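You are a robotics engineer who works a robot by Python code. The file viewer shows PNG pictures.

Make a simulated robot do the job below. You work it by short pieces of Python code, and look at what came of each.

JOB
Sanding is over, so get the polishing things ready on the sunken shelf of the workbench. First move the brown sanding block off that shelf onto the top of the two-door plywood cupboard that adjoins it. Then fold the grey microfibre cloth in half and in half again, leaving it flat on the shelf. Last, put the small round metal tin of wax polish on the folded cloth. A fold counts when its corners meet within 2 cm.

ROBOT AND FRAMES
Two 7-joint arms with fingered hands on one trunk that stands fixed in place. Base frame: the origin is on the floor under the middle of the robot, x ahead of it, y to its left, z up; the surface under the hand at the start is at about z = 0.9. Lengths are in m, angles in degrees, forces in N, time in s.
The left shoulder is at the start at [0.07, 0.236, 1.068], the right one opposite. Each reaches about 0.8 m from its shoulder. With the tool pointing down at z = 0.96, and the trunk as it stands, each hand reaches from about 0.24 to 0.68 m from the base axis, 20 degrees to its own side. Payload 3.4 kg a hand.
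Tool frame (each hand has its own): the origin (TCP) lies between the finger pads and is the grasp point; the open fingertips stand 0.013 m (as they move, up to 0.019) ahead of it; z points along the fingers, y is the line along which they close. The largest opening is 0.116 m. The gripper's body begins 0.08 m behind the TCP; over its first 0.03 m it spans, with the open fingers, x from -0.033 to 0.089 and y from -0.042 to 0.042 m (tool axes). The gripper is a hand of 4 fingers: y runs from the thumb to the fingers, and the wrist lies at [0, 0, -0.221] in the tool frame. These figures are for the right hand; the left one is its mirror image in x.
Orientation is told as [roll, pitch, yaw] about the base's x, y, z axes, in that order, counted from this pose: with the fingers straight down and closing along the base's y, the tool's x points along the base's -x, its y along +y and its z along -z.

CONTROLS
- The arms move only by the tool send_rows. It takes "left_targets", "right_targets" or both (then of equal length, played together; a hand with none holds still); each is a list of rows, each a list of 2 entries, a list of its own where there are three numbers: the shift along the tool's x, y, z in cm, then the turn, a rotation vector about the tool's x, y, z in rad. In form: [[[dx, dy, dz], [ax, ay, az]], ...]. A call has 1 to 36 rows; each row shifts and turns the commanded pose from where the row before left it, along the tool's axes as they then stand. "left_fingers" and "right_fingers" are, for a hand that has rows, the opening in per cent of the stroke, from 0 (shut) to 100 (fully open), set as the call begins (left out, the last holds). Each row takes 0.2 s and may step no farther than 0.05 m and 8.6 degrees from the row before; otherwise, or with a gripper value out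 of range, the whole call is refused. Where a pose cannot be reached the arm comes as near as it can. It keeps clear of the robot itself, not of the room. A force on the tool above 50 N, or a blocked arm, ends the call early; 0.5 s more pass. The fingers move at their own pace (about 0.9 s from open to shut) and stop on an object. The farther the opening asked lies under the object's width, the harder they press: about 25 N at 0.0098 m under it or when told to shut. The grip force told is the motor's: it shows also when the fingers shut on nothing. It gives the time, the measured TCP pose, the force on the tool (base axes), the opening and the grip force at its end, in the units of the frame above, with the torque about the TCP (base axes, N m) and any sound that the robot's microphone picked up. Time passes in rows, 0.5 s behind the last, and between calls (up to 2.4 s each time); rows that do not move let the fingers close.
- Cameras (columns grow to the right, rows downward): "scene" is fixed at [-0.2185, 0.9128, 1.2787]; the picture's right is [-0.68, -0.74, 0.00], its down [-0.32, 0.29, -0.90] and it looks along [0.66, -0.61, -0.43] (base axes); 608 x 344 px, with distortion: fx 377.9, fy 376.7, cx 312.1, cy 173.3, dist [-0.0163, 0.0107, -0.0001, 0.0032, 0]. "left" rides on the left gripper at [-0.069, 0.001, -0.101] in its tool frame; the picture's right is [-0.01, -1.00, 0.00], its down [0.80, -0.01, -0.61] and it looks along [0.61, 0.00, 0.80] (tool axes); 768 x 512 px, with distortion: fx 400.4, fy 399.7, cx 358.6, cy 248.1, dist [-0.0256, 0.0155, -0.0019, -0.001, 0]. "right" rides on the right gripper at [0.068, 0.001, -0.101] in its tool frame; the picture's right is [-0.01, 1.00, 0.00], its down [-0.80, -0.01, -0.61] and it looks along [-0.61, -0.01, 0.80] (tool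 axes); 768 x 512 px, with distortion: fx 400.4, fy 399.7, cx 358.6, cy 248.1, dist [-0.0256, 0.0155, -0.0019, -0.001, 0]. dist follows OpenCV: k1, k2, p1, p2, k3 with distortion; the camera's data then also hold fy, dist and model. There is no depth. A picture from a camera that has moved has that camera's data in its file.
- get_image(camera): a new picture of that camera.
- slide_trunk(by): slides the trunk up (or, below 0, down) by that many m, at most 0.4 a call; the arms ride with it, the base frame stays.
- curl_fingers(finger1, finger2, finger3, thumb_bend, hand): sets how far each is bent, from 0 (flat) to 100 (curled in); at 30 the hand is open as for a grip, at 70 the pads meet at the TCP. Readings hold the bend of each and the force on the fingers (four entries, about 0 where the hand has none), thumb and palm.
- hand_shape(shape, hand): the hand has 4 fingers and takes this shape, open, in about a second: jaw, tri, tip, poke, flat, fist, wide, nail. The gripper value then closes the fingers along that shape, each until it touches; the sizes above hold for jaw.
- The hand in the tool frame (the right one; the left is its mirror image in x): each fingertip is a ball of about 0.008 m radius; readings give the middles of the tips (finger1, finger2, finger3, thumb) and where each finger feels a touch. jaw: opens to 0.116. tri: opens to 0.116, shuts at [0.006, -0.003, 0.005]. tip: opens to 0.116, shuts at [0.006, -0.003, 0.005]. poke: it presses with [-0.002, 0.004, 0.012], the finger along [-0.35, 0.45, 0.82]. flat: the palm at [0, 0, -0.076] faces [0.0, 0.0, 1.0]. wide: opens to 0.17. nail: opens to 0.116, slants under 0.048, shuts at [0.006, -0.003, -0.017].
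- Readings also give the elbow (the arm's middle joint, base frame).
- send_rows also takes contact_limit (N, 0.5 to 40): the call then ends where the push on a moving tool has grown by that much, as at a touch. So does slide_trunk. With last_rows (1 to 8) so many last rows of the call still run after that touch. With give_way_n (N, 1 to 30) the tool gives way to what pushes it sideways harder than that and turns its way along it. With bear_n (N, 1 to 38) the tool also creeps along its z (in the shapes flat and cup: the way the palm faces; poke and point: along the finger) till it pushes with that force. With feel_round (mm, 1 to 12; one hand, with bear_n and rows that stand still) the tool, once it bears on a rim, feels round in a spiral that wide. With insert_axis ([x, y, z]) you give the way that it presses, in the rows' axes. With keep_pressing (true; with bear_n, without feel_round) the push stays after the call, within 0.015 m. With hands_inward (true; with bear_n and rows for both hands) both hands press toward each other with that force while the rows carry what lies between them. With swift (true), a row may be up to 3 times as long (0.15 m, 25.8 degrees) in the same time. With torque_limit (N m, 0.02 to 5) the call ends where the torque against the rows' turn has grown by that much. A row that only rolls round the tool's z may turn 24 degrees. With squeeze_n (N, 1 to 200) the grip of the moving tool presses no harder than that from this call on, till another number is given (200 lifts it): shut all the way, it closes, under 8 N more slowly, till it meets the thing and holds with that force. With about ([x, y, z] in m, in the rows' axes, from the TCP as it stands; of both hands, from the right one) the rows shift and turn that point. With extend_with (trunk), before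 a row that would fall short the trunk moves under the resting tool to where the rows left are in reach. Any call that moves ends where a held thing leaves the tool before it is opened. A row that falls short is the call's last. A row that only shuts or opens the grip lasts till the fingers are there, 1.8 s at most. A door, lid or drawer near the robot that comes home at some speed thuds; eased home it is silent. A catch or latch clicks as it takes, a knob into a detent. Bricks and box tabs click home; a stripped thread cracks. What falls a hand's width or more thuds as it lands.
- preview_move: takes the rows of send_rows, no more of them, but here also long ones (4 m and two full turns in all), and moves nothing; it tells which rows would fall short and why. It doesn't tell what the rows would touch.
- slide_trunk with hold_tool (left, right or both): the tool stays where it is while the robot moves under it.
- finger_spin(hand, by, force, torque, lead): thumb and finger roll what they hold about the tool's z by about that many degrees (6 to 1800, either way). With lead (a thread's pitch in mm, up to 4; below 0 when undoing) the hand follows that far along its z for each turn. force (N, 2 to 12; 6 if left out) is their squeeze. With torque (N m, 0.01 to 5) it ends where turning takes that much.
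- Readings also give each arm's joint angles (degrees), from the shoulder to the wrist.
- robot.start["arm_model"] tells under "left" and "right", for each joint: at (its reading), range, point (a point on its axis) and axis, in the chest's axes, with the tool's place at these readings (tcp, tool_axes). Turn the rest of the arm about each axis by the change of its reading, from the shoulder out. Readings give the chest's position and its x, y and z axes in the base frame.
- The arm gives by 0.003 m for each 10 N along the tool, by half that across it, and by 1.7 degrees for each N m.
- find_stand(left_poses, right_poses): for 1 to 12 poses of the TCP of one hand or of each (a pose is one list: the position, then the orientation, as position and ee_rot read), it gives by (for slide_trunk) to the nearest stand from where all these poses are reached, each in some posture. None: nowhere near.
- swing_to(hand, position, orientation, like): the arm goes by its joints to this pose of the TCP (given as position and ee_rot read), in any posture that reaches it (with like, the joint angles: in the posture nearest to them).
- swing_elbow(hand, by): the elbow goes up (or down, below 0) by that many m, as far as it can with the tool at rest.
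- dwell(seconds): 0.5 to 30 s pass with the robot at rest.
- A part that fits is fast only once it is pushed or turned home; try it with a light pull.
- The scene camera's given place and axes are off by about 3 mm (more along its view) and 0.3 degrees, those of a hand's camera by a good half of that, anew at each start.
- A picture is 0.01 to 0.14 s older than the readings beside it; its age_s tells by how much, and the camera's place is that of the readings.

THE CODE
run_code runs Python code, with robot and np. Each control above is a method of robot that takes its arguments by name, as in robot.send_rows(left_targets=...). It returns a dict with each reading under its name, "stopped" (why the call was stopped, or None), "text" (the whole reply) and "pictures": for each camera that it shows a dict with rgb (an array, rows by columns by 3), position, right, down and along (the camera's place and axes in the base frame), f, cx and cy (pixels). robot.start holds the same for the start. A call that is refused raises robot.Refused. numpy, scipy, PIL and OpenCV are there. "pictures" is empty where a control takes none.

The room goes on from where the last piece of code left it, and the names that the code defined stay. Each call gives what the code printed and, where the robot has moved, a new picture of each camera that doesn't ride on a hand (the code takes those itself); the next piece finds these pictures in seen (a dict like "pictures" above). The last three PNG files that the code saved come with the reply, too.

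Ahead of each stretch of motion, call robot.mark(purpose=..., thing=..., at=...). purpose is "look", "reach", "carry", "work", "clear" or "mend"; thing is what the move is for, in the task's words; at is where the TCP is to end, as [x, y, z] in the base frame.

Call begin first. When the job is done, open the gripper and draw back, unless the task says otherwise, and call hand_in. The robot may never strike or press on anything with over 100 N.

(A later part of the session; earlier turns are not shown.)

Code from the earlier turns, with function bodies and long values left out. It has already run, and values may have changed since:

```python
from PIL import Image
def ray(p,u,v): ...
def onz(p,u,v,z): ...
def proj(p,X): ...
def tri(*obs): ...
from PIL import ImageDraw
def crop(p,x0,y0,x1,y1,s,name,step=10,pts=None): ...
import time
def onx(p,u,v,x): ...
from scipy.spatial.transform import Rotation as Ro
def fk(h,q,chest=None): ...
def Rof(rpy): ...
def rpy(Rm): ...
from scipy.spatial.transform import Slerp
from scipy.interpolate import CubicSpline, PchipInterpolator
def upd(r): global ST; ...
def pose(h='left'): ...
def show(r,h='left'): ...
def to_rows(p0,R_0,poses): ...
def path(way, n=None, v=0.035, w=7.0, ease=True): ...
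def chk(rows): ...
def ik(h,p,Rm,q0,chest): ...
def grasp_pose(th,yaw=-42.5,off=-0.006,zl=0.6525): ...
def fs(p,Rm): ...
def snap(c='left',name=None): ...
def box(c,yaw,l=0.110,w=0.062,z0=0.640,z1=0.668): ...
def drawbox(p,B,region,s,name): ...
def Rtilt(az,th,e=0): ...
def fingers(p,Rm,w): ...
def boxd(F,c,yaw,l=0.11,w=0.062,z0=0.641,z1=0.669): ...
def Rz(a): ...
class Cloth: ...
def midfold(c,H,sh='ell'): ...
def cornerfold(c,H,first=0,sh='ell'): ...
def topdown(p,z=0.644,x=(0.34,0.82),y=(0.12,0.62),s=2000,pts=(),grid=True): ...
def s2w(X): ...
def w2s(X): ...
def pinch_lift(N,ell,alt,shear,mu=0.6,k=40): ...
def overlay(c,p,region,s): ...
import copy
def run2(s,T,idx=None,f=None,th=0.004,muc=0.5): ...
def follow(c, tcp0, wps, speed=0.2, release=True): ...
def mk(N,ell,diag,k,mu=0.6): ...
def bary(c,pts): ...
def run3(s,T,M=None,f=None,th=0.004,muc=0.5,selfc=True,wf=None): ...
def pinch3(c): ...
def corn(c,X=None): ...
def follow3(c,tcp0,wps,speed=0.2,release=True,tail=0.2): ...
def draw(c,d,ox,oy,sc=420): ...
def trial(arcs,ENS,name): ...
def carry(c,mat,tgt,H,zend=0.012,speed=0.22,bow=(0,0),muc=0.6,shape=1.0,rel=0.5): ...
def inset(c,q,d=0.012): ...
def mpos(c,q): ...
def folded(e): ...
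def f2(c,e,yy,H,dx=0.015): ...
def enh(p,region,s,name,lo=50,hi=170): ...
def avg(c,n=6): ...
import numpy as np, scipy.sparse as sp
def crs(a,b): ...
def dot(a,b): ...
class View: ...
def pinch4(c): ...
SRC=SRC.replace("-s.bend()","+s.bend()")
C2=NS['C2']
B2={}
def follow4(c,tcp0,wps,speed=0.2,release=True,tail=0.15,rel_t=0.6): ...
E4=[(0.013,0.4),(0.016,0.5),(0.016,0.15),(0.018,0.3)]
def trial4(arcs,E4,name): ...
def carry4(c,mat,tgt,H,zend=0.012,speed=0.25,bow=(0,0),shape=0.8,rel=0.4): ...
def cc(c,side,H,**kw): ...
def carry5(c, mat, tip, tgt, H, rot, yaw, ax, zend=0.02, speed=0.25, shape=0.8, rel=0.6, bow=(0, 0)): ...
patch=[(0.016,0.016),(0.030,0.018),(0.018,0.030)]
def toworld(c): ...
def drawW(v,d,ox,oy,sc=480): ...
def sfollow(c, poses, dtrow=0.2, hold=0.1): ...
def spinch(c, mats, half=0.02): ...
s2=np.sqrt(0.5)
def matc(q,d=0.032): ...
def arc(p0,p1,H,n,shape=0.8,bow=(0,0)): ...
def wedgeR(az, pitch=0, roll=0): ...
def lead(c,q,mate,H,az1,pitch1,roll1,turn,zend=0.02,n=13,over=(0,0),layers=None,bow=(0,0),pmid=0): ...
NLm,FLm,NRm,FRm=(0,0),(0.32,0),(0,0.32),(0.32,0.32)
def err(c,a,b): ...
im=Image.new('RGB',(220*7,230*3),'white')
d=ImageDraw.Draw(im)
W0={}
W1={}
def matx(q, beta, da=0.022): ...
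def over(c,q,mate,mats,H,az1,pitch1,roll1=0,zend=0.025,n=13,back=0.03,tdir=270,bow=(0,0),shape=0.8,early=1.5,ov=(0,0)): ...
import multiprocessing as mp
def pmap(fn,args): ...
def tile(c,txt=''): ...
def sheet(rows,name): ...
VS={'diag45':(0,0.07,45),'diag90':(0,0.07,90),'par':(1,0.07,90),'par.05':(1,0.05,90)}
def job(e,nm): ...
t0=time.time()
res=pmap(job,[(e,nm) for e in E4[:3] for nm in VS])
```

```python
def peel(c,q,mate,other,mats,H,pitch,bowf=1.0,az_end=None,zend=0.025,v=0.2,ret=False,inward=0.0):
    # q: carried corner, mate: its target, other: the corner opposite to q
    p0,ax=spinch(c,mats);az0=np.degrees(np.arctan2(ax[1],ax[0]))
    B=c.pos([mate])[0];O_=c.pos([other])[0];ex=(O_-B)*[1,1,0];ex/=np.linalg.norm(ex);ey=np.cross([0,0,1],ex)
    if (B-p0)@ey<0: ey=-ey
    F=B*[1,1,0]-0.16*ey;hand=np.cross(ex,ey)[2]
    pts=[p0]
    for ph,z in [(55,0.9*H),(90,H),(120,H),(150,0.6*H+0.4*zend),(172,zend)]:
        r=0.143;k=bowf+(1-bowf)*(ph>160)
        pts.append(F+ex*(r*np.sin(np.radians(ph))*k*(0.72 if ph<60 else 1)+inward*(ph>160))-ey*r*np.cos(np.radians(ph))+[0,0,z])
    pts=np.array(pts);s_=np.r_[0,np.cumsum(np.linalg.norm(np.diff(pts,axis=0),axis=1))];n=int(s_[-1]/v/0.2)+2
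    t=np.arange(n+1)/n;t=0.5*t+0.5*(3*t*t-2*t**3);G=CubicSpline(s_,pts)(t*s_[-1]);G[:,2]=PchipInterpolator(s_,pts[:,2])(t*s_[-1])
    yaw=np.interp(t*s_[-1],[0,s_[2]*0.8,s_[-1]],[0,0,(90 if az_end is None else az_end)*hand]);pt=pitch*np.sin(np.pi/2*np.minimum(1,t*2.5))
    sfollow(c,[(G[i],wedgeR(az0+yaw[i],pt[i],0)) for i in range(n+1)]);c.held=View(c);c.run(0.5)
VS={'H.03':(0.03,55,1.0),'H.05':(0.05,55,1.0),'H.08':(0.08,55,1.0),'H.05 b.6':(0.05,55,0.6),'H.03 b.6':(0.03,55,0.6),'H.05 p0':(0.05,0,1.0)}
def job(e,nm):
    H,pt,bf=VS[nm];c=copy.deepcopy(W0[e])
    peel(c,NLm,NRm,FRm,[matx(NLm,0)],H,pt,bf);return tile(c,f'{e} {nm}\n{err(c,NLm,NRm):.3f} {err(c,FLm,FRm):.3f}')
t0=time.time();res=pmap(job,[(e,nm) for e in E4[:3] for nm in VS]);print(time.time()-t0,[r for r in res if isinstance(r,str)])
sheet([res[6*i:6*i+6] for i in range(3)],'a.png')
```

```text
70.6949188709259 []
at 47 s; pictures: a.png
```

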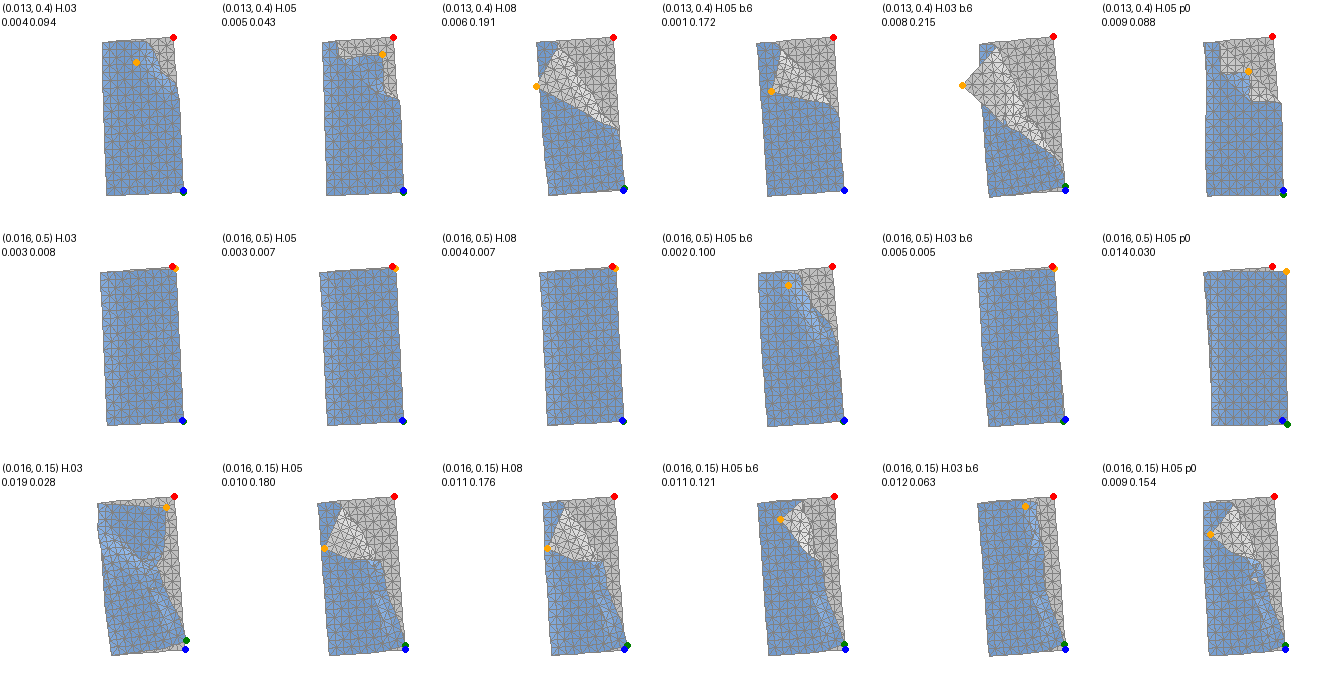

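```python
p0=np.array([0.5707,0.4657,0.0714]);I3=np.eye(3)
def Rx(a): return Ro.from_euler('x',a,degrees=True).as_matrix()
PB={'drop':[], 'back':[((0,0.02,-0.03),0),((0,0.02,-0.055),0)],'out':[((0,0.03,-0.03),0),((0,0.055,-0.05),0)],'down-out':[((0,0.012,-0.05),0),((0,0.055,-0.055),0)],
    'out roll':[((0,0.03,-0.03),20),((0,0.055,-0.045),40)],'hi-out':[((0,0.035,-0.01),10),((0,0.05,-0.03),20)]}
def putback(e,nm):
    c=toworld(B2[e])
    if PB[nm]: sfollow(c,[(p0,I3)]+path([(p0,I3)]+[(p0+a,Rx(r)) for a,r in PB[nm]],n=5))
    c.run(0.7);return c
def job(e,nm):
    c=putback(e,nm);return tile(c,f'{e} {nm}\n{err(c,NLm,FLm):.3f} {c.X[2].max():.3f}')
t0=time.time();res=pmap(job,[(e,nm) for e in E4 for nm in PB]);print(time.time()-t0,[r for r in res if isinstance(r,str)])
sheet([res[6*i:6*i+6] for i in range(4)],'a.png')
```

```text
35.105650663375854 []
at 47 s; pictures: a.png
```

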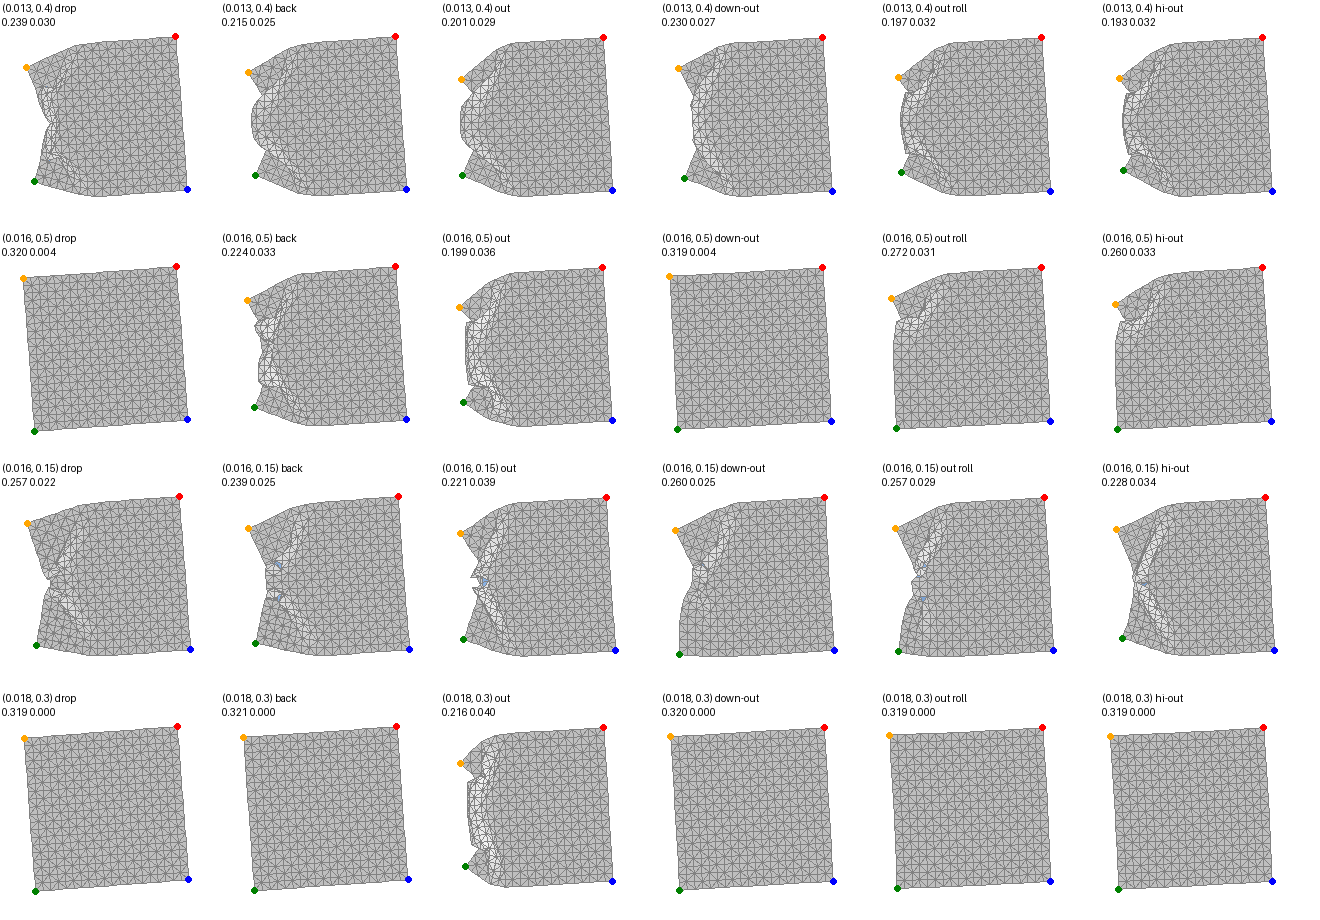

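```python
PB={'d0':[((0,0.0,-0.055),0),((0,0.04,-0.055),0)],'d-.015':[((0,-0.015,-0.055),0),((0,0.04,-0.055),0)],'d-.03':[((0,-0.03,-0.055),0),((0,0.04,-0.055),0)],
    'd0 short':[((0,0.0,-0.055),0),((0,0.02,-0.055),0)],'d0 only':[((0,0.0,-0.055),0)],'d-.015 roll':[((0,-0.015,-0.05),20),((0,0.04,-0.05),30)]}
def putback(e,nm):
    c=toworld(B2[e]);sfollow(c,[(p0,I3)]+path([(p0,I3)]+[(p0+a,Rx(r)) for a,r in PB[nm]],n=7));c.run(0.7);return c
t0=time.time();res=pmap(job,[(e,nm) for e in E4[:3] for nm in PB]);print(time.time()-t0,[r for r in res if isinstance(r,str)])
sheet([res[6*i:6*i+6] for i in range(3)],'a.png')
```

```text
35.12757444381714 []
at 47 s; pictures: a.png
```

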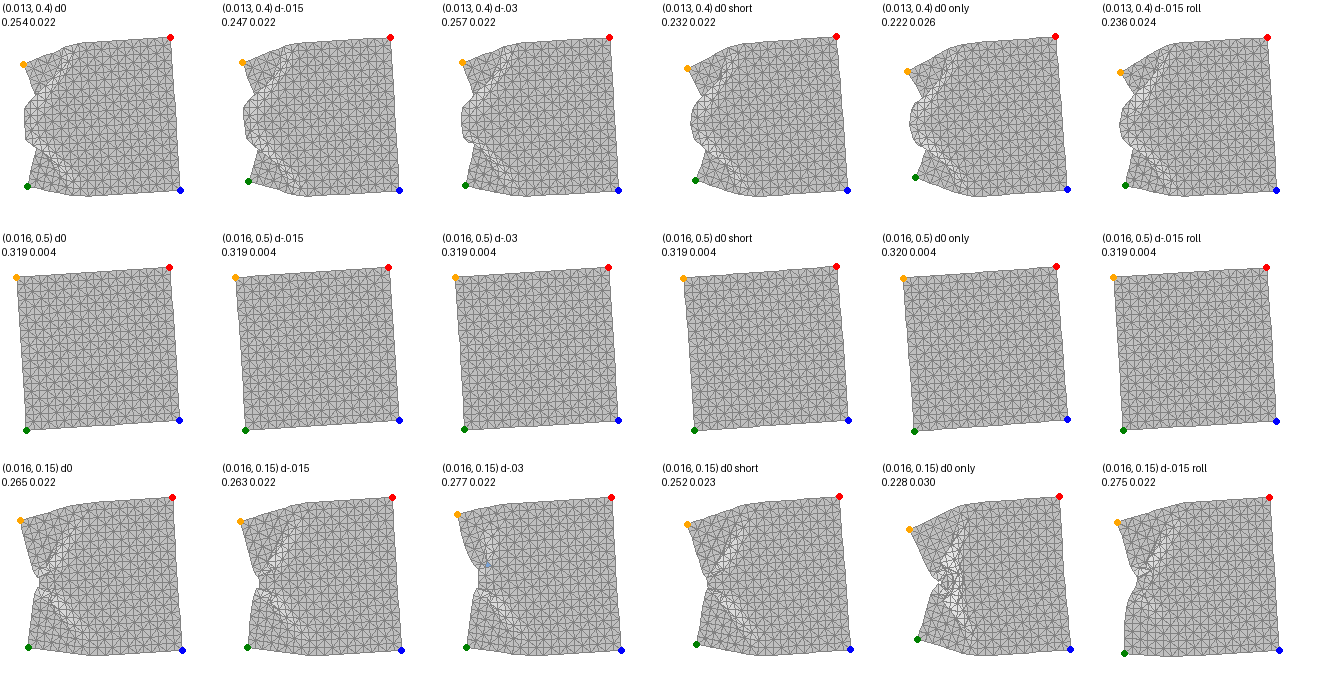

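```python
p,Rm=pose()
w=path([(p,Rm),(np.array([0.5715,0.456,0.675]),Rm),(np.array([0.571,0.462,0.660]),Rm),(np.array([0.569,0.495,0.660]),Rm)],n=7)
robot.mark(purpose='mend',thing='grey microfibre cloth',at=[0.569,0.495,0.66])
show(robot.send_rows(left_targets=to_rows(p,Rm,w)))
S12=snap('scene');crop(S12,180,150,360,300,6,'a.png')
p,Rm=pose()
pa=np.array([0.475,0.50,0.745]);Ra=Rof([0,0,38])
w=[(p+[0,0.003,0.001],Rm),(p+[0,0.008,0.004],Rm)];w+=path([w[-1],(p+[-0.01,0.008,0.04],Rz(3)@Rm),(pa,Ra)],n=8)
rows=to_rows(p,Rm,w);print(chk(rows))
t=robot.preview_move(left_targets=rows)['text'];assert t.startswith('every'),t
robot.mark(purpose='reach',thing='near left corner of the grey microfibre cloth',at=[0.44,0.52,0.656])
show(robot.send_rows(left_targets=rows,left_fingers=28))
L13=snap('left','l.png');S13=snap('scene');crop(S13,180,150,360,300,6,'b.png')
```

```text
stopped: None t 49.0
   position [0.5686, 0.4945, 0.6594]
   ee_rot [0.2, 0.0, 3.4]
   contact_force [0.3, -0.6, 2.4]
   gripper_width 0.0005
   grasp_force 20.2
   finger forces [0.0, 0.1, 0.0, 0.1, 0.0, 0.0]
   joint angles [102.0, 47.2, -118.3, 41.3, -70.0, 83.5, -95.6]
   elbow [0.2725, 0.4204, 0.9066]
   chest [0.0011, 0.0002, 0.8768]
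  > left joints allow a turn about the tool's z of: [70.0, -270.0]
(10, np.float64(2.0515579418832797), np.float64(5.799933091298192))
stopped: None t 51.5
   position [0.4761, 0.5011, 0.7436]
   ee_rot [-0.1, -0.3, 38.1]
   contact_force [-0.4, -0.9, -0.1]
   gripper_width 0.0337
   grasp_force 0.0
   finger forces [0.0, 0.0, 0.0, 0.0, 0.0, 0.0]
   joint angles [127.0, 70.2, -123.1, 75.9, -79.3, 94.8, -49.3]
   elbow [0.1718, 0.4875, 0.9362]
   chest [0.0018, -0.0004, 0.8781]
  > left joints allow a turn about the tool's z of: [120.0, -220.0]
at 52 s; pictures: scene, a.png, l.png, b.png
```

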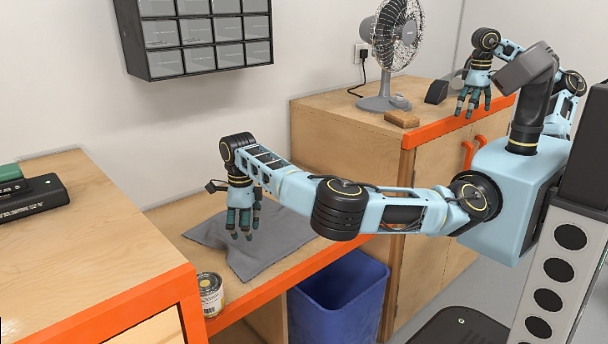

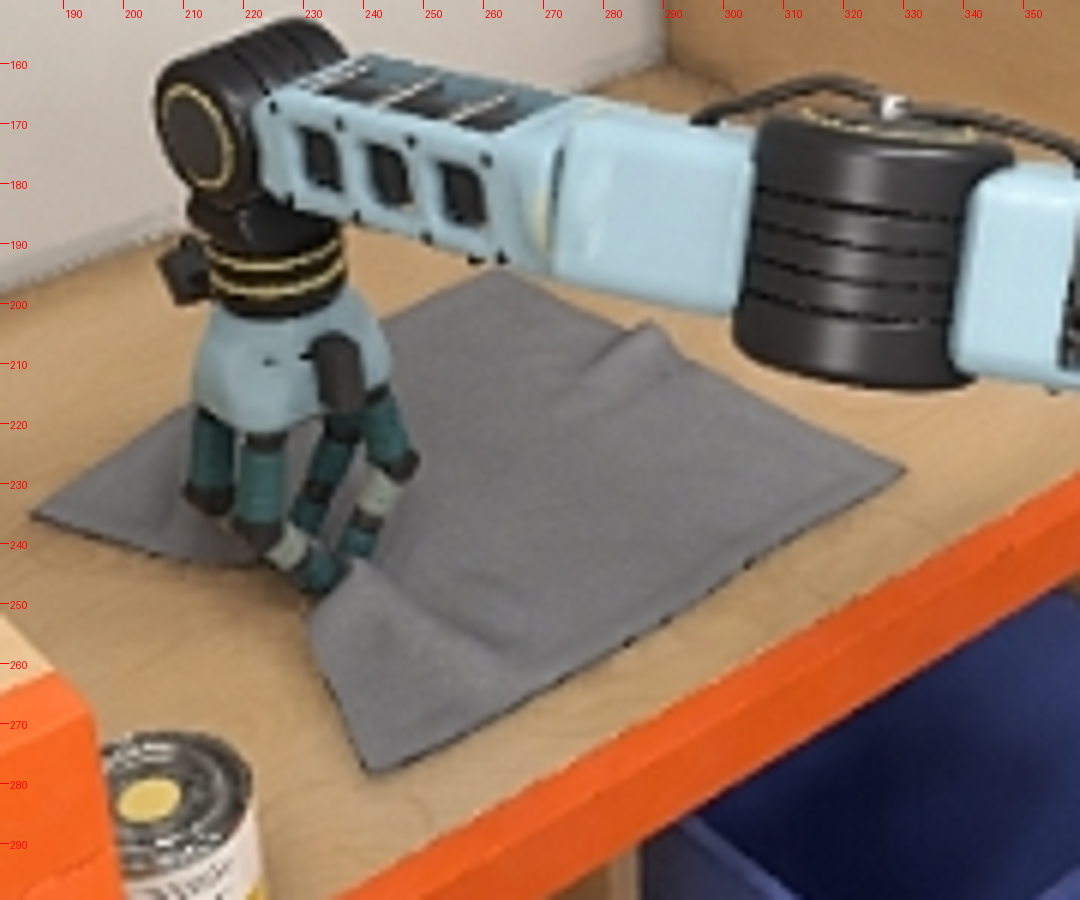

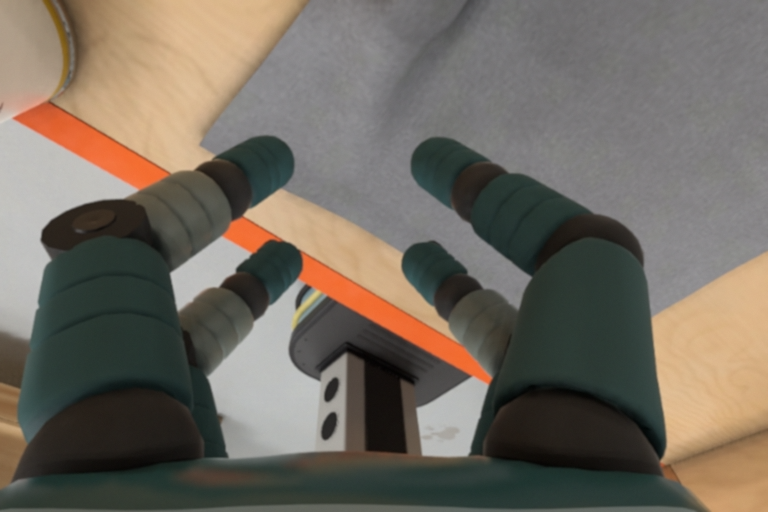

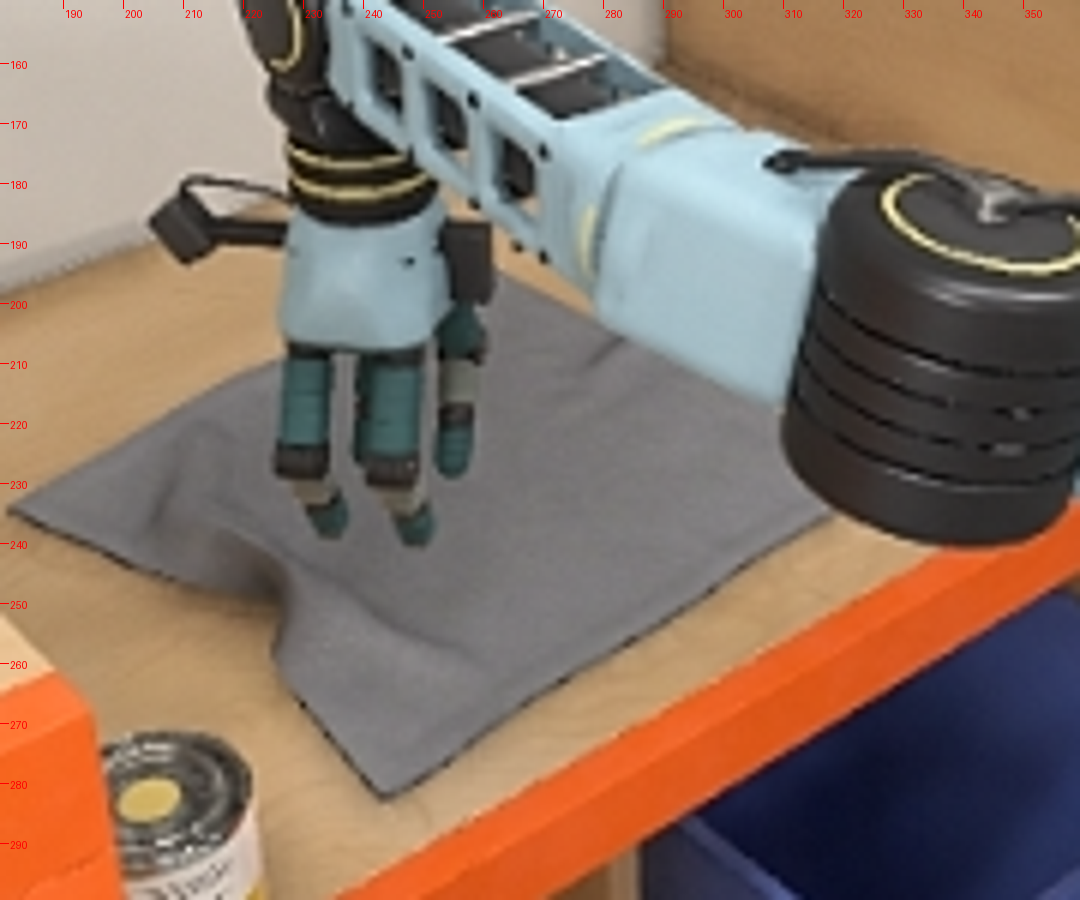

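```python
topdown(S13,y=(0.15,0.65)).save('a.png');topdown(S12,y=(0.15,0.65)).save('b.png')
for nm,uv in [('NL',(243.7,283)),('FL',(180.3,234.3)),('NR',(330.5,227.6)),('FR',(263,194))]: print(nm,onz(S13,*uv,0.643))
print('NL hand',onz(L13,200,145,0.643),onz(L13,309,2,0.643),onz(L13,340,214,0.643))
```

```text
NL [0.4168 0.555  0.643 ]
FL [0.7159 0.5779 0.643 ]
NR [0.4444 0.2289 0.643 ]
FR [0.7525 0.2541 0.643 ]
NL hand [0.4126 0.5561 0.643 ] [0.5022 0.5479 0.643 ] [0.4245 0.4724 0.643 ]
at 52 s; pictures: a.png, b.png
```

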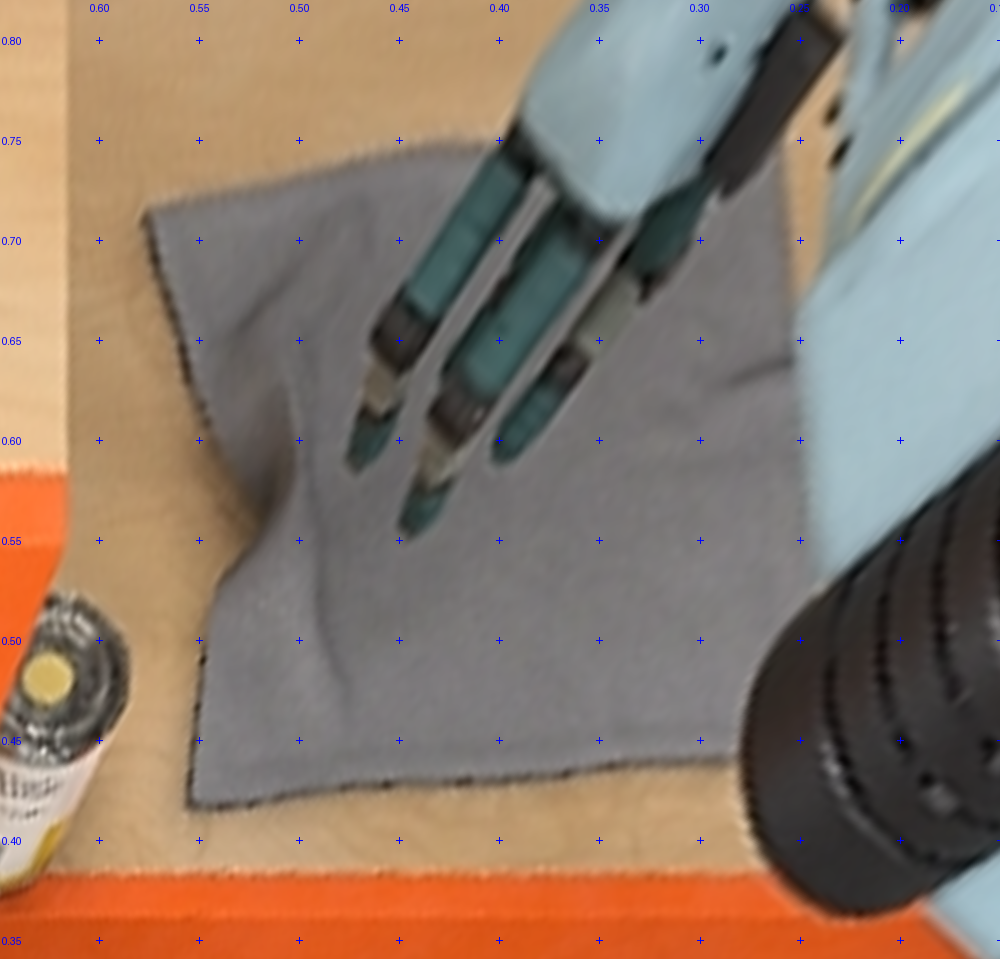

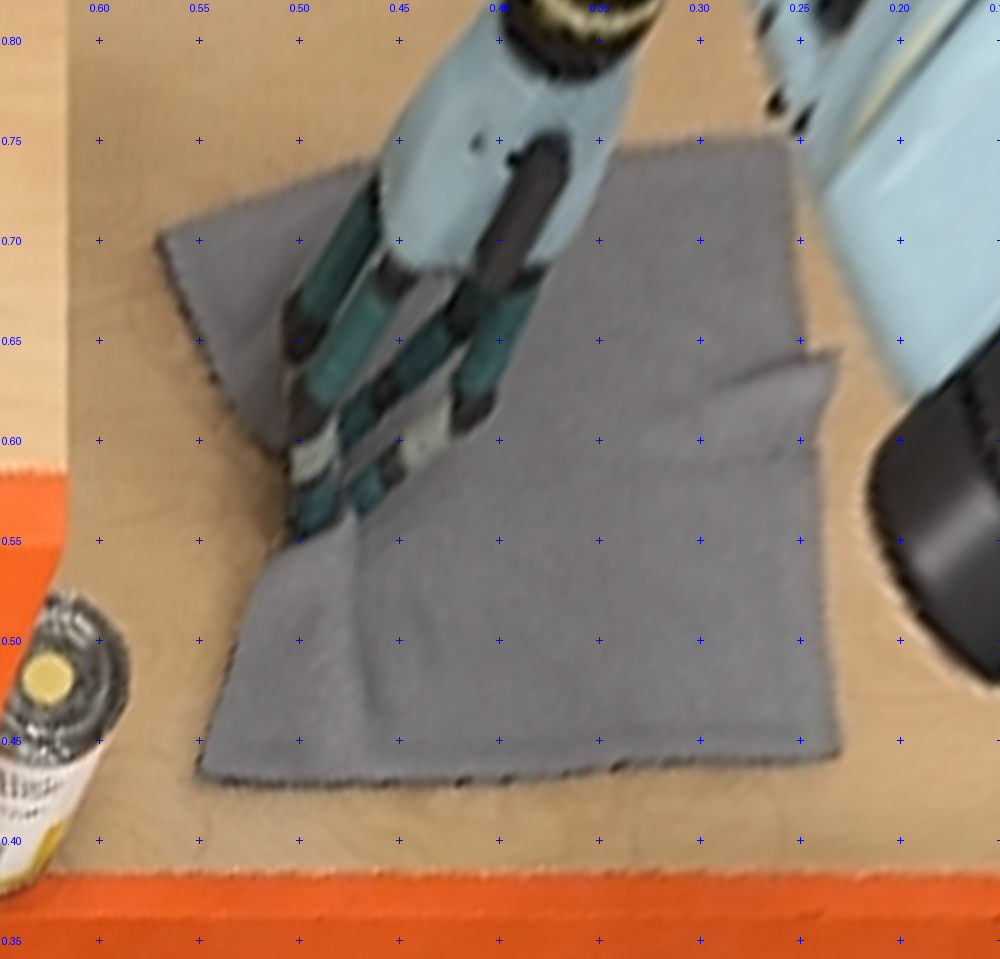

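```python
SRC=SRC.replace("rho=0.3):","rho=0.3,diag=0):").replace("if (i+j)%2 else","if (diag<0 or (diag==0 and (i+j)%2)) else")
NS={};exec(SRC,NS);C2=NS['C2']
CM=[NLm,FLm,NRm,FRm]
OB={'A':np.array([[0.4168,0.5285],[0.718,0.5478],[0.4384,0.2094],[0.7552,0.2303]]),'B':np.array([[0.4601,0.5276],[0.6799,0.5367],[0.4384,0.2094],[0.7552,0.2303]]),
    'C':np.array([[0.434,0.551],[0.702,0.572],[0.4444,0.229],[0.7525,0.254]]),'D':np.array([[0.416,0.5555],[0.716,0.578],[0.4444,0.229],[0.7525,0.254]])}
def history(N,ell,sh,mu,diag):
    c=pinch4(C2(N,ell,30,sh,mu=mu,muc=mu,diag=diag));o={'A':s2w(corn(c.A))[:,:2]};c=toworld(c);o['B']=c.pos(CM)[:,:2]
    sfollow(c,[(p0,I3)]+path([(p0,I3),(np.array([0.5715,0.456,0.033]),I3),(np.array([0.571,0.462,0.018]),I3),(np.array([0.5686,0.4945,0.0165]),I3)],n=6));o['C']=c.pos(CM)[:,:2]
    c.run(0.6);o['D']=c.pos(CM)[:,:2]
    e=sum(((o[k]-OB[k])[:2]**2).sum()+0.3*((o[k]-OB[k])[2:]**2).sum() for k in OB)
    m=c.pos([(0.15,0.0),(0.16,0.033)]);e+=(m[0,1]-0.52)**2+(m[1,2]-0.018)**2
    return np.sqrt(e),c
grid=[(N,ell,sh,mu,dg) for N in (13,17) for ell in (0.008,0.011,0.014,0.017) for sh in (0.15,0.6) for mu in (0.3,0.6) for dg in (0,1,-1)]
def job(*g):
    e,c=history(*g);return e,c.X,c.th,c.side
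t0=time.time();RES=dict(zip(grid,pmap(job,grid)));print(time.time()-t0)
rank=sorted(grid,key=lambda g:RES[g][0])
def load(g):
    c=C2(g[0],g[1],30,g[2],mu=g[3],muc=g[3],diag=g[4]);c.X,c.th,c.side=[a.copy() for a in RES[g][1:]];return c
tl=[tile(load(g),f'{g} {RES[g][0]:.3f}') for g in rank[:18]]
sheet([tl[6*i:6*i+6] for i in range(3)],'a.png')
```

```text
204.8824143409729
at 52 s; pictures: a.png
```

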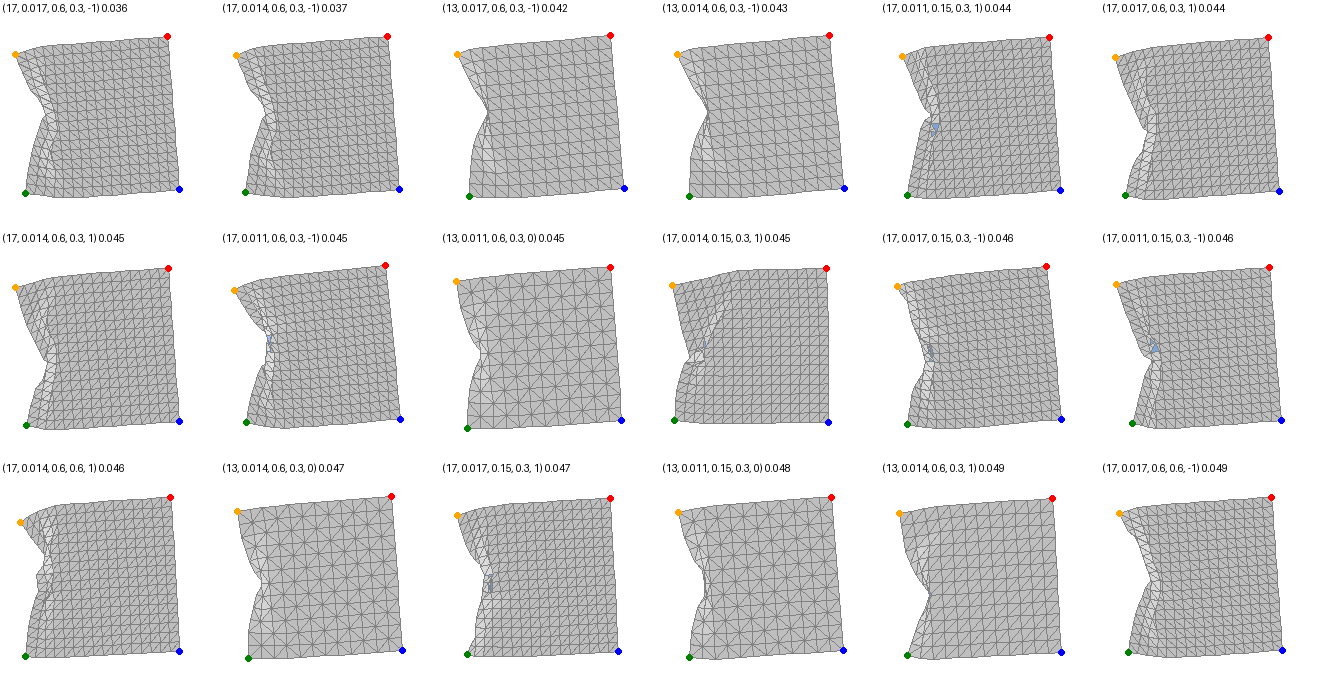

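```python
def spinch2(c,mats,lat=0.0):
    m0,a0=mats[0];cen=c.pos([m0])[0];ax=np.diff(c.pos([np.array(m0)-0.008*np.array(a0),np.array(m0)+0.008*np.array(a0)]),axis=0)[0];ax[2]=0;ax/=np.linalg.norm(ax);al=np.array([-ax[1],ax[0],0]);cen[2]=0
    pts=[];tg=[]
    for i,(m,a) in enumerate(mats):
        m,a=np.array(m),np.array(a);b=np.array([-a[1],a[0]]);sg=np.sign(np.diff(c.pos([m,m+0.005*b]),axis=0)[0]@al)
        L_=[(-0.012,0,-0.003,0.007),(0.012,0,0.003,0.007),(0,0.008,0,0.018),(0,-0.008,0,0.018)] if lat==0 else [(u,v,y,z) for v in(-lat,lat) for u,y,z in[(-0.012,-0.003,0.007),(0.012,0.003,0.007),(0,0,0.018)]]
        for u,v,y,z in L_:
            pts.append(m+u*a+v*sg*b);tg.append(cen+ax*y*(1+i)+al*v+[0,0,z+0.003*i*(u==0)])
    c.M=c.bary(pts);P0=c.M@c.X.T;P1=np.array(tg)
    c.run(0.35,c.M,lambda t:P0+(P1-P0)*np.array([t*t,t*t,t]));return cen+[0,0,0.008],ax
def peelpath(p0,B,O_,pr,da):
    ex=(O_-B)*[1,1,0];ex/=np.linalg.norm(ex);ey=np.cross([0,0,1],ex)
    if (B-p0)@ey<0: ey=-ey
    F=B*[1,1,0]-0.16*ey;hand=np.cross(ex,ey)[2];g=(da+0.008)*s2;r0=np.hypot(0.16-g,g);phe=180-np.degrees(np.arctan2(g,0.16-g))
    pts=[p0];ph_=[0]
    if pr['tug']>0: pts.append(p0-pr['tug']*(0.9*ex+0.3*ey)+[0,0,0.008]);ph_.append(5)
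    for ph,z,k in [(55,pr['H1'],0.78*pr['b1']),(90,pr['H1'],pr['b1']),(120,(pr['H1']+pr['H2'])/2,pr['b2']),(148,pr['H2'],pr['b2'])]:
        r=r0+pr['dr'];pts.append(F+ex*(r*np.sin(np.radians(ph))*k)-ey*r*np.cos(np.radians(ph))+[0,0,z]);ph_.append(ph)
    pts.append(F+ex*g+ey*(0.16-g)+[0,0,0.025]);ph_.append(phe)
    pts=np.array(pts);s_=np.r_[0,np.cumsum(np.linalg.norm(np.diff(pts,axis=0),axis=1))];n=int(s_[-1]/pr['v']/0.2)+2
    t=np.arange(n+1)/n;t=0.6*t+0.4*(3*t*t-2*t**3);G=CubicSpline(s_,pts,bc_type='natural')(t*s_[-1]);G[:,2]=PchipInterpolator(s_,pts[:,2])(t*s_[-1]);ph=np.interp(t*s_[-1],s_,ph_)
    yaw=np.interp(ph,[0,pr['y0'],phe],[0,0,pr['yaw']*hand]);pt=pr['pitch']*np.sin(np.pi/2*np.clip((ph-5)/70,0,1))
    return [(G[i],Ro.from_rotvec(np.cross([0,0,1],ey)*np.radians(pt[i])).as_matrix()@Rz(yaw[i])) for i in range(n+1)]
def dopeel(g,pr):
    c=load(g);c.muc=pr.get('muc',g[3]+0.1);da=0.038 if pr['lat'] else 0.024
    p0,ax=spinch2(c,[matx(NLm,0,da)],pr['lat'])
    sfollow(c,peelpath(p0,c.pos([NRm])[0],c.pos([FRm])[0],pr,da));c.run(0.5);return c
MOD=[rank[i] for i in (0,3,4,5,8,12)]
base=dict(tug=0.0,H1=0.035,H2=0.035,b1=1,b2=1,dr=0.005,v=0.2,y0=70,yaw=90,pitch=40,lat=0.017)
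VS={'base':{},'tug':dict(tug=0.03),'single':dict(lat=0),'tug hi':dict(tug=0.03,H1=0.06,H2=0.07),'tug b1.3':dict(tug=0.03,b1=1.3,b2=1.3),'tug b.6':dict(tug=0.03,b1=0.6,b2=0.6),'tug dr':dict(tug=0.03,dr=0.025),'tug fast':dict(tug=0.03,v=0.35)}
def job(g,nm):
    c=dopeel(g,{**base,**VS[nm]});return tile(c,f'{g} {nm}\n{err(c,NLm,NRm):.3f} {err(c,FLm,FRm):.3f}')
t0=time.time();res=pmap(job,[(g,nm) for g in MOD for nm in VS]);print(time.time()-t0,[r for r in res if isinstance(r,str)])
sheet([res[8*i:8*i+8] for i in range(6)],'a.png')
```

```text
106.49555444717407 []
at 52 s; pictures: a.png
```

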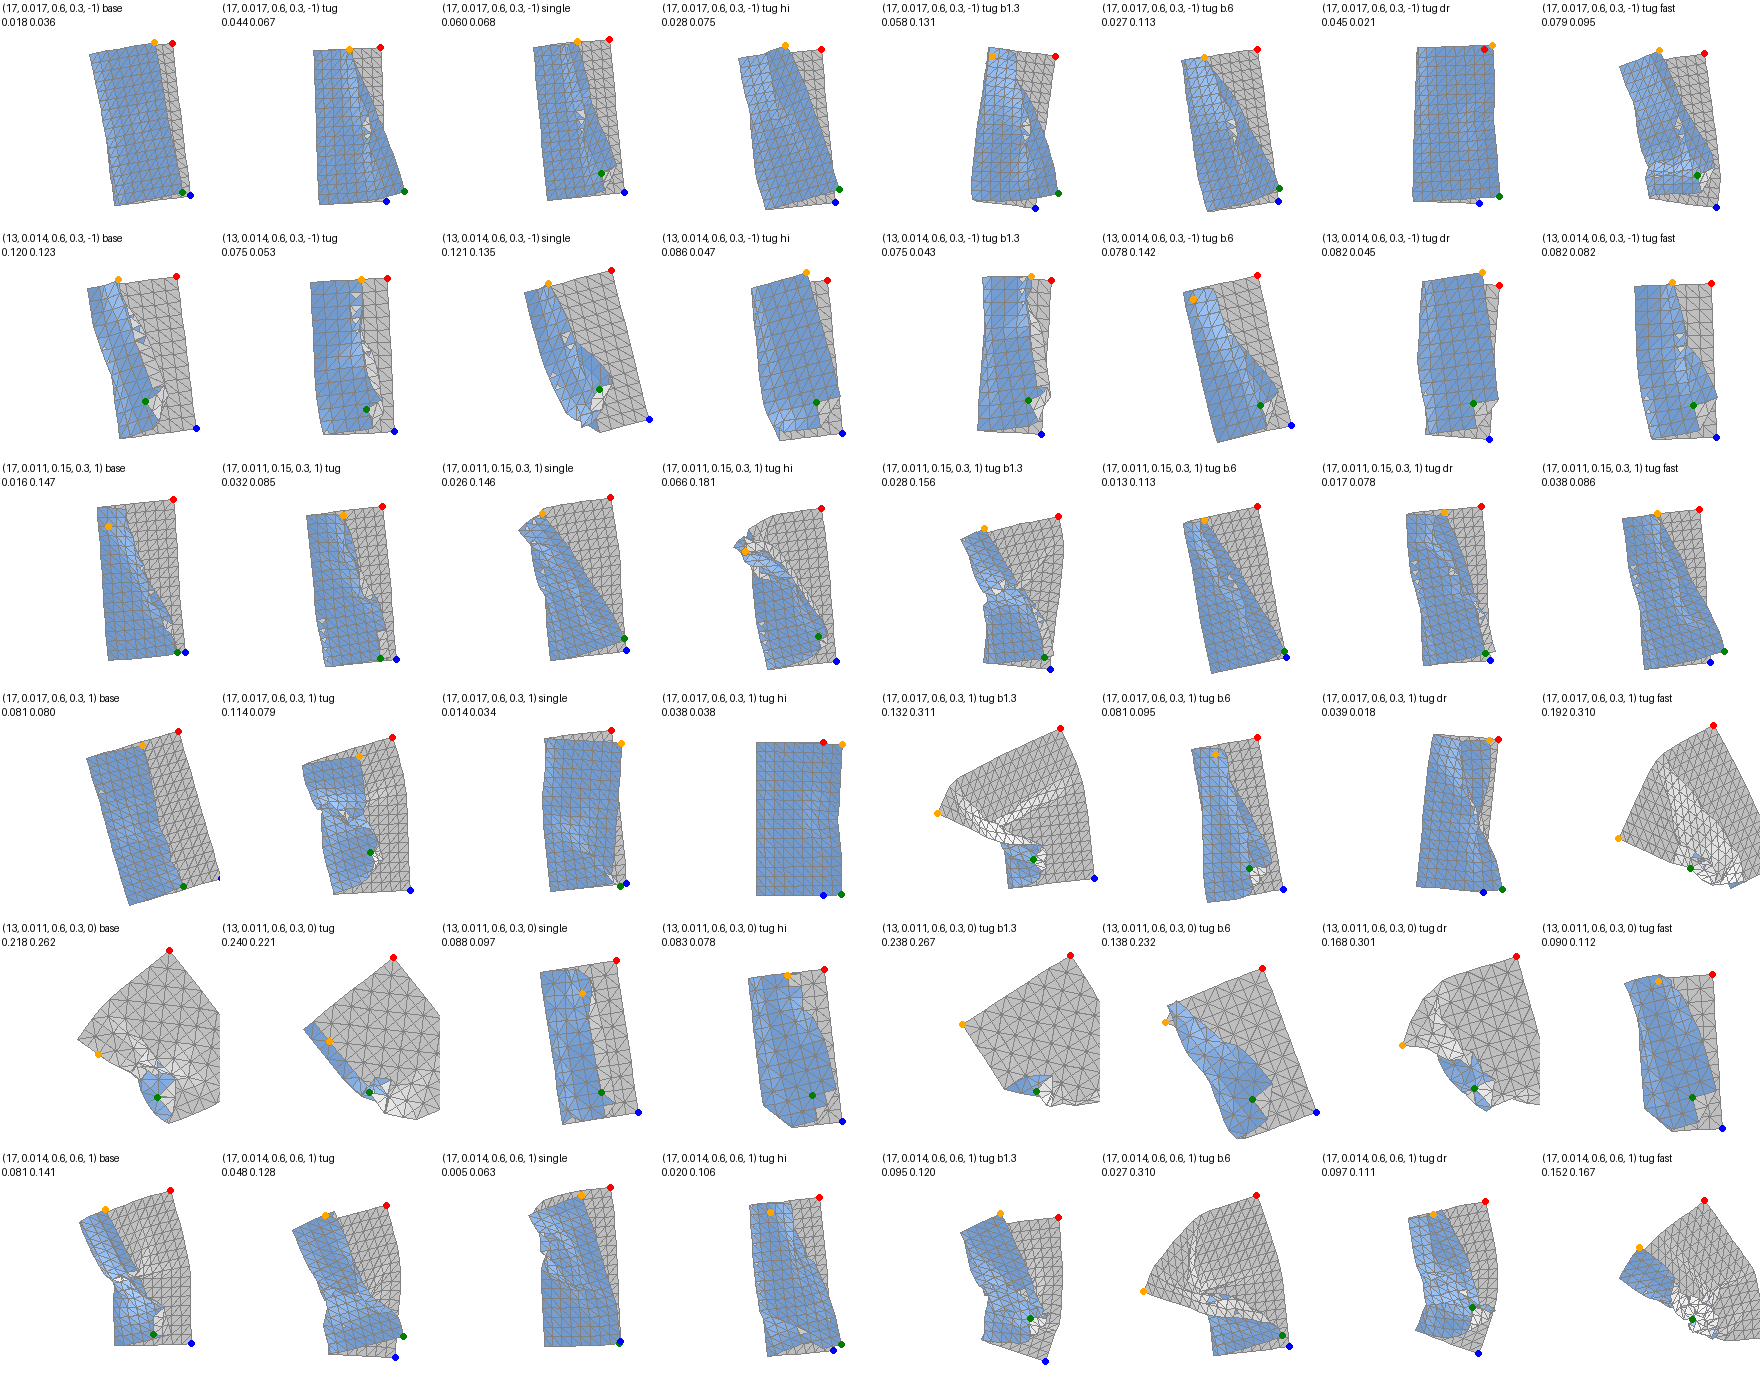

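```python
def flat(g):
    c=C2(g[0],g[1],30,g[2],mu=g[3],muc=g[3],diag=g[4]);c.X[1]-=0.04;return toworld(c)
GP=[(x,y) for x in np.linspace(0,0.32,7) for y in (0,0.05,0.1)]
def ferr(c): return np.linalg.norm((c.pos(GP)-c.pos([(x,0.32-y) for x,y in GP]))[:,:2],axis=1).mean()
def dopeel(c,pr):
    da=0.038 if pr['lat'] else 0.024
    p0,ax=spinch2(c,[matx(NLm,0,da)],pr['lat'])
    sfollow(c,peelpath(p0,c.pos([NRm])[0],c.pos([FRm])[0],pr,da));c.run(0.5);return c
MOD=[(17,0.017,0.6,0.3,-1),(13,0.014,0.6,0.3,-1),(17,0.011,0.15,0.3,1),(17,0.014,0.6,0.3,1),(13,0.011,0.6,0.3,0),(21,0.014,0.4,0.4,0)]
base=dict(tug=0.0,H1=0.06,H2=0.06,b1=1,b2=1,dr=0.0,v=0.22,y0=70,yaw=90,pitch=40,lat=0)
VS={'.04':dict(H1=0.04,H2=0.04),'.06':{},'.06 4f':dict(lat=0.017),'.09':dict(H1=0.09,H2=0.08,b1=0.85,b2=0.85,dr=-0.01),'.06 b.6':dict(b1=0.6,b2=0.6),'.09 b.5':dict(H1=0.09,H2=0.07,b1=0.5,b2=0.5),'.12 b.5':dict(H1=0.12,H2=0.08,b1=0.5,b2=0.5,dr=-0.01),'.08 b.2':dict(H1=0.08,H2=0.06,b1=0.2,b2=0.25)}
def job(g,nm):
    c=dopeel(flat(g),{**base,**VS[nm]});return tile(c,f'{g} {nm}\n{err(c,NLm,NRm):.3f} {err(c,FLm,FRm):.3f} m{ferr(c):.3f}')
t0=time.time();res=pmap(job,[(g,nm) for g in MOD for nm in VS]);print(time.time()-t0,[r for r in res if isinstance(r,str)])
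sheet([res[8*i:8*i+8] for i in range(6)],'a.png')
```

```text
77.90927338600159 []
at 52 s; pictures: a.png
```

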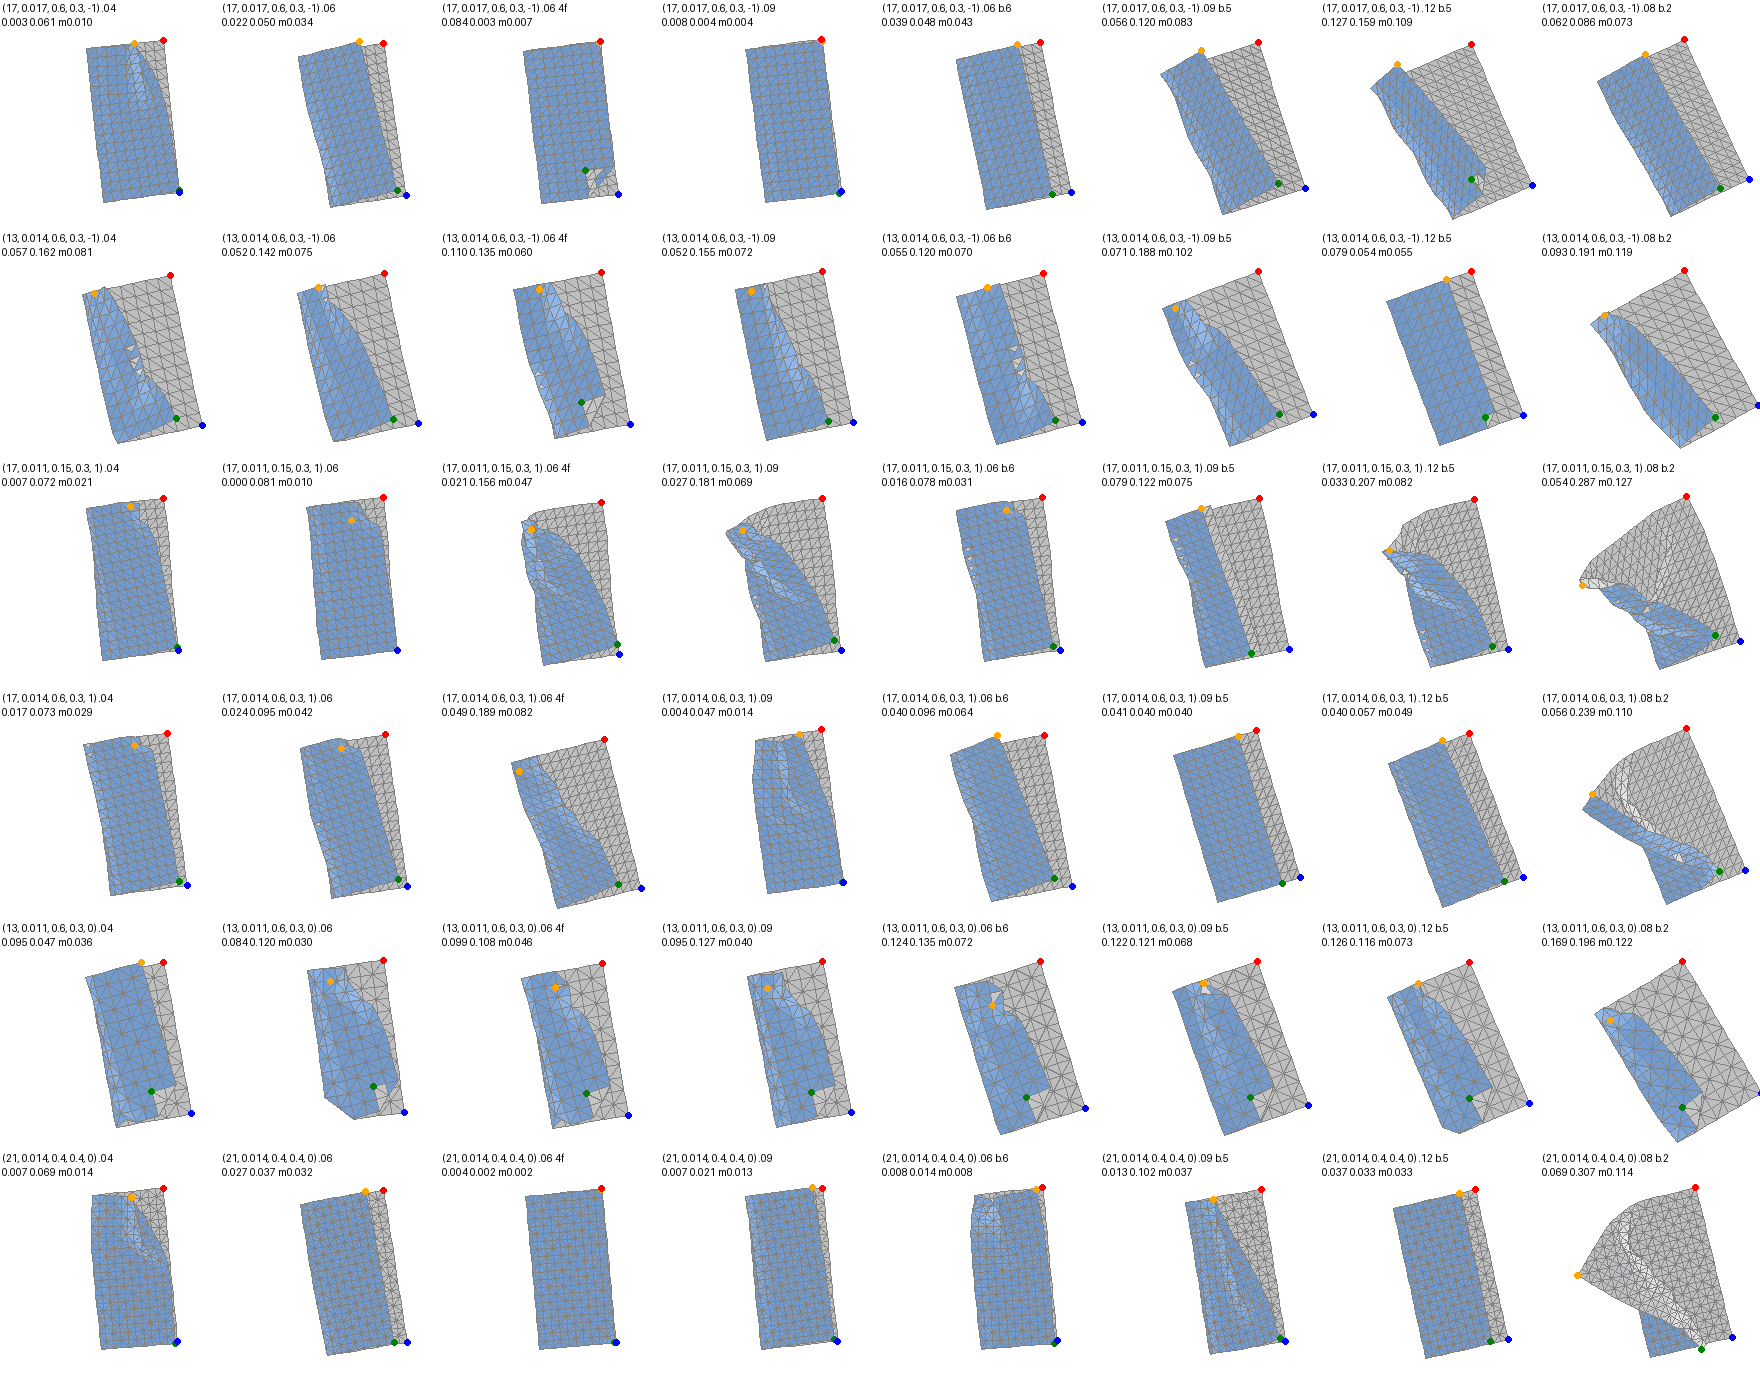

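```python
MR=[rank[i] for i in (0,3,4,5,8,12)]
TG={'-x.025':((-0.025,0.005,0.004),2),'-x.05':((-0.05,0.01,0.004),3),'-x.05 fast':((-0.05,0.01,0.004),1),'diag':((-0.035,0.03,0.004),3),'lift':((-0.025,0.0,0.06),3),'lift2':((0.0,-0.03,0.11),5)}
def job(g,nm):
    c=load(g);p0,ax=spinch2(c,[matx(NLm,0,0.024)],0);dl,n=TG[nm]
    sfollow(c,[(p0,I3)]+path([(p0,I3),(p0+dl,I3)],n=n),hold=0.3);return tile(c,f'{g} {nm}\n{err(c,NLm,FLm):.3f}')
t0=time.time();res=pmap(job,[(g,nm) for g in MR for nm in TG]);print(time.time()-t0,[r for r in res if isinstance(r,str)])
sheet([res[6*i:6*i+6] for i in range(6)],'a.png')
enh(S13,(170,200,290,295),10,'b.png',60,170)
```

```text
25.737605094909668 []
at 52 s; pictures: a.png, b.png
```

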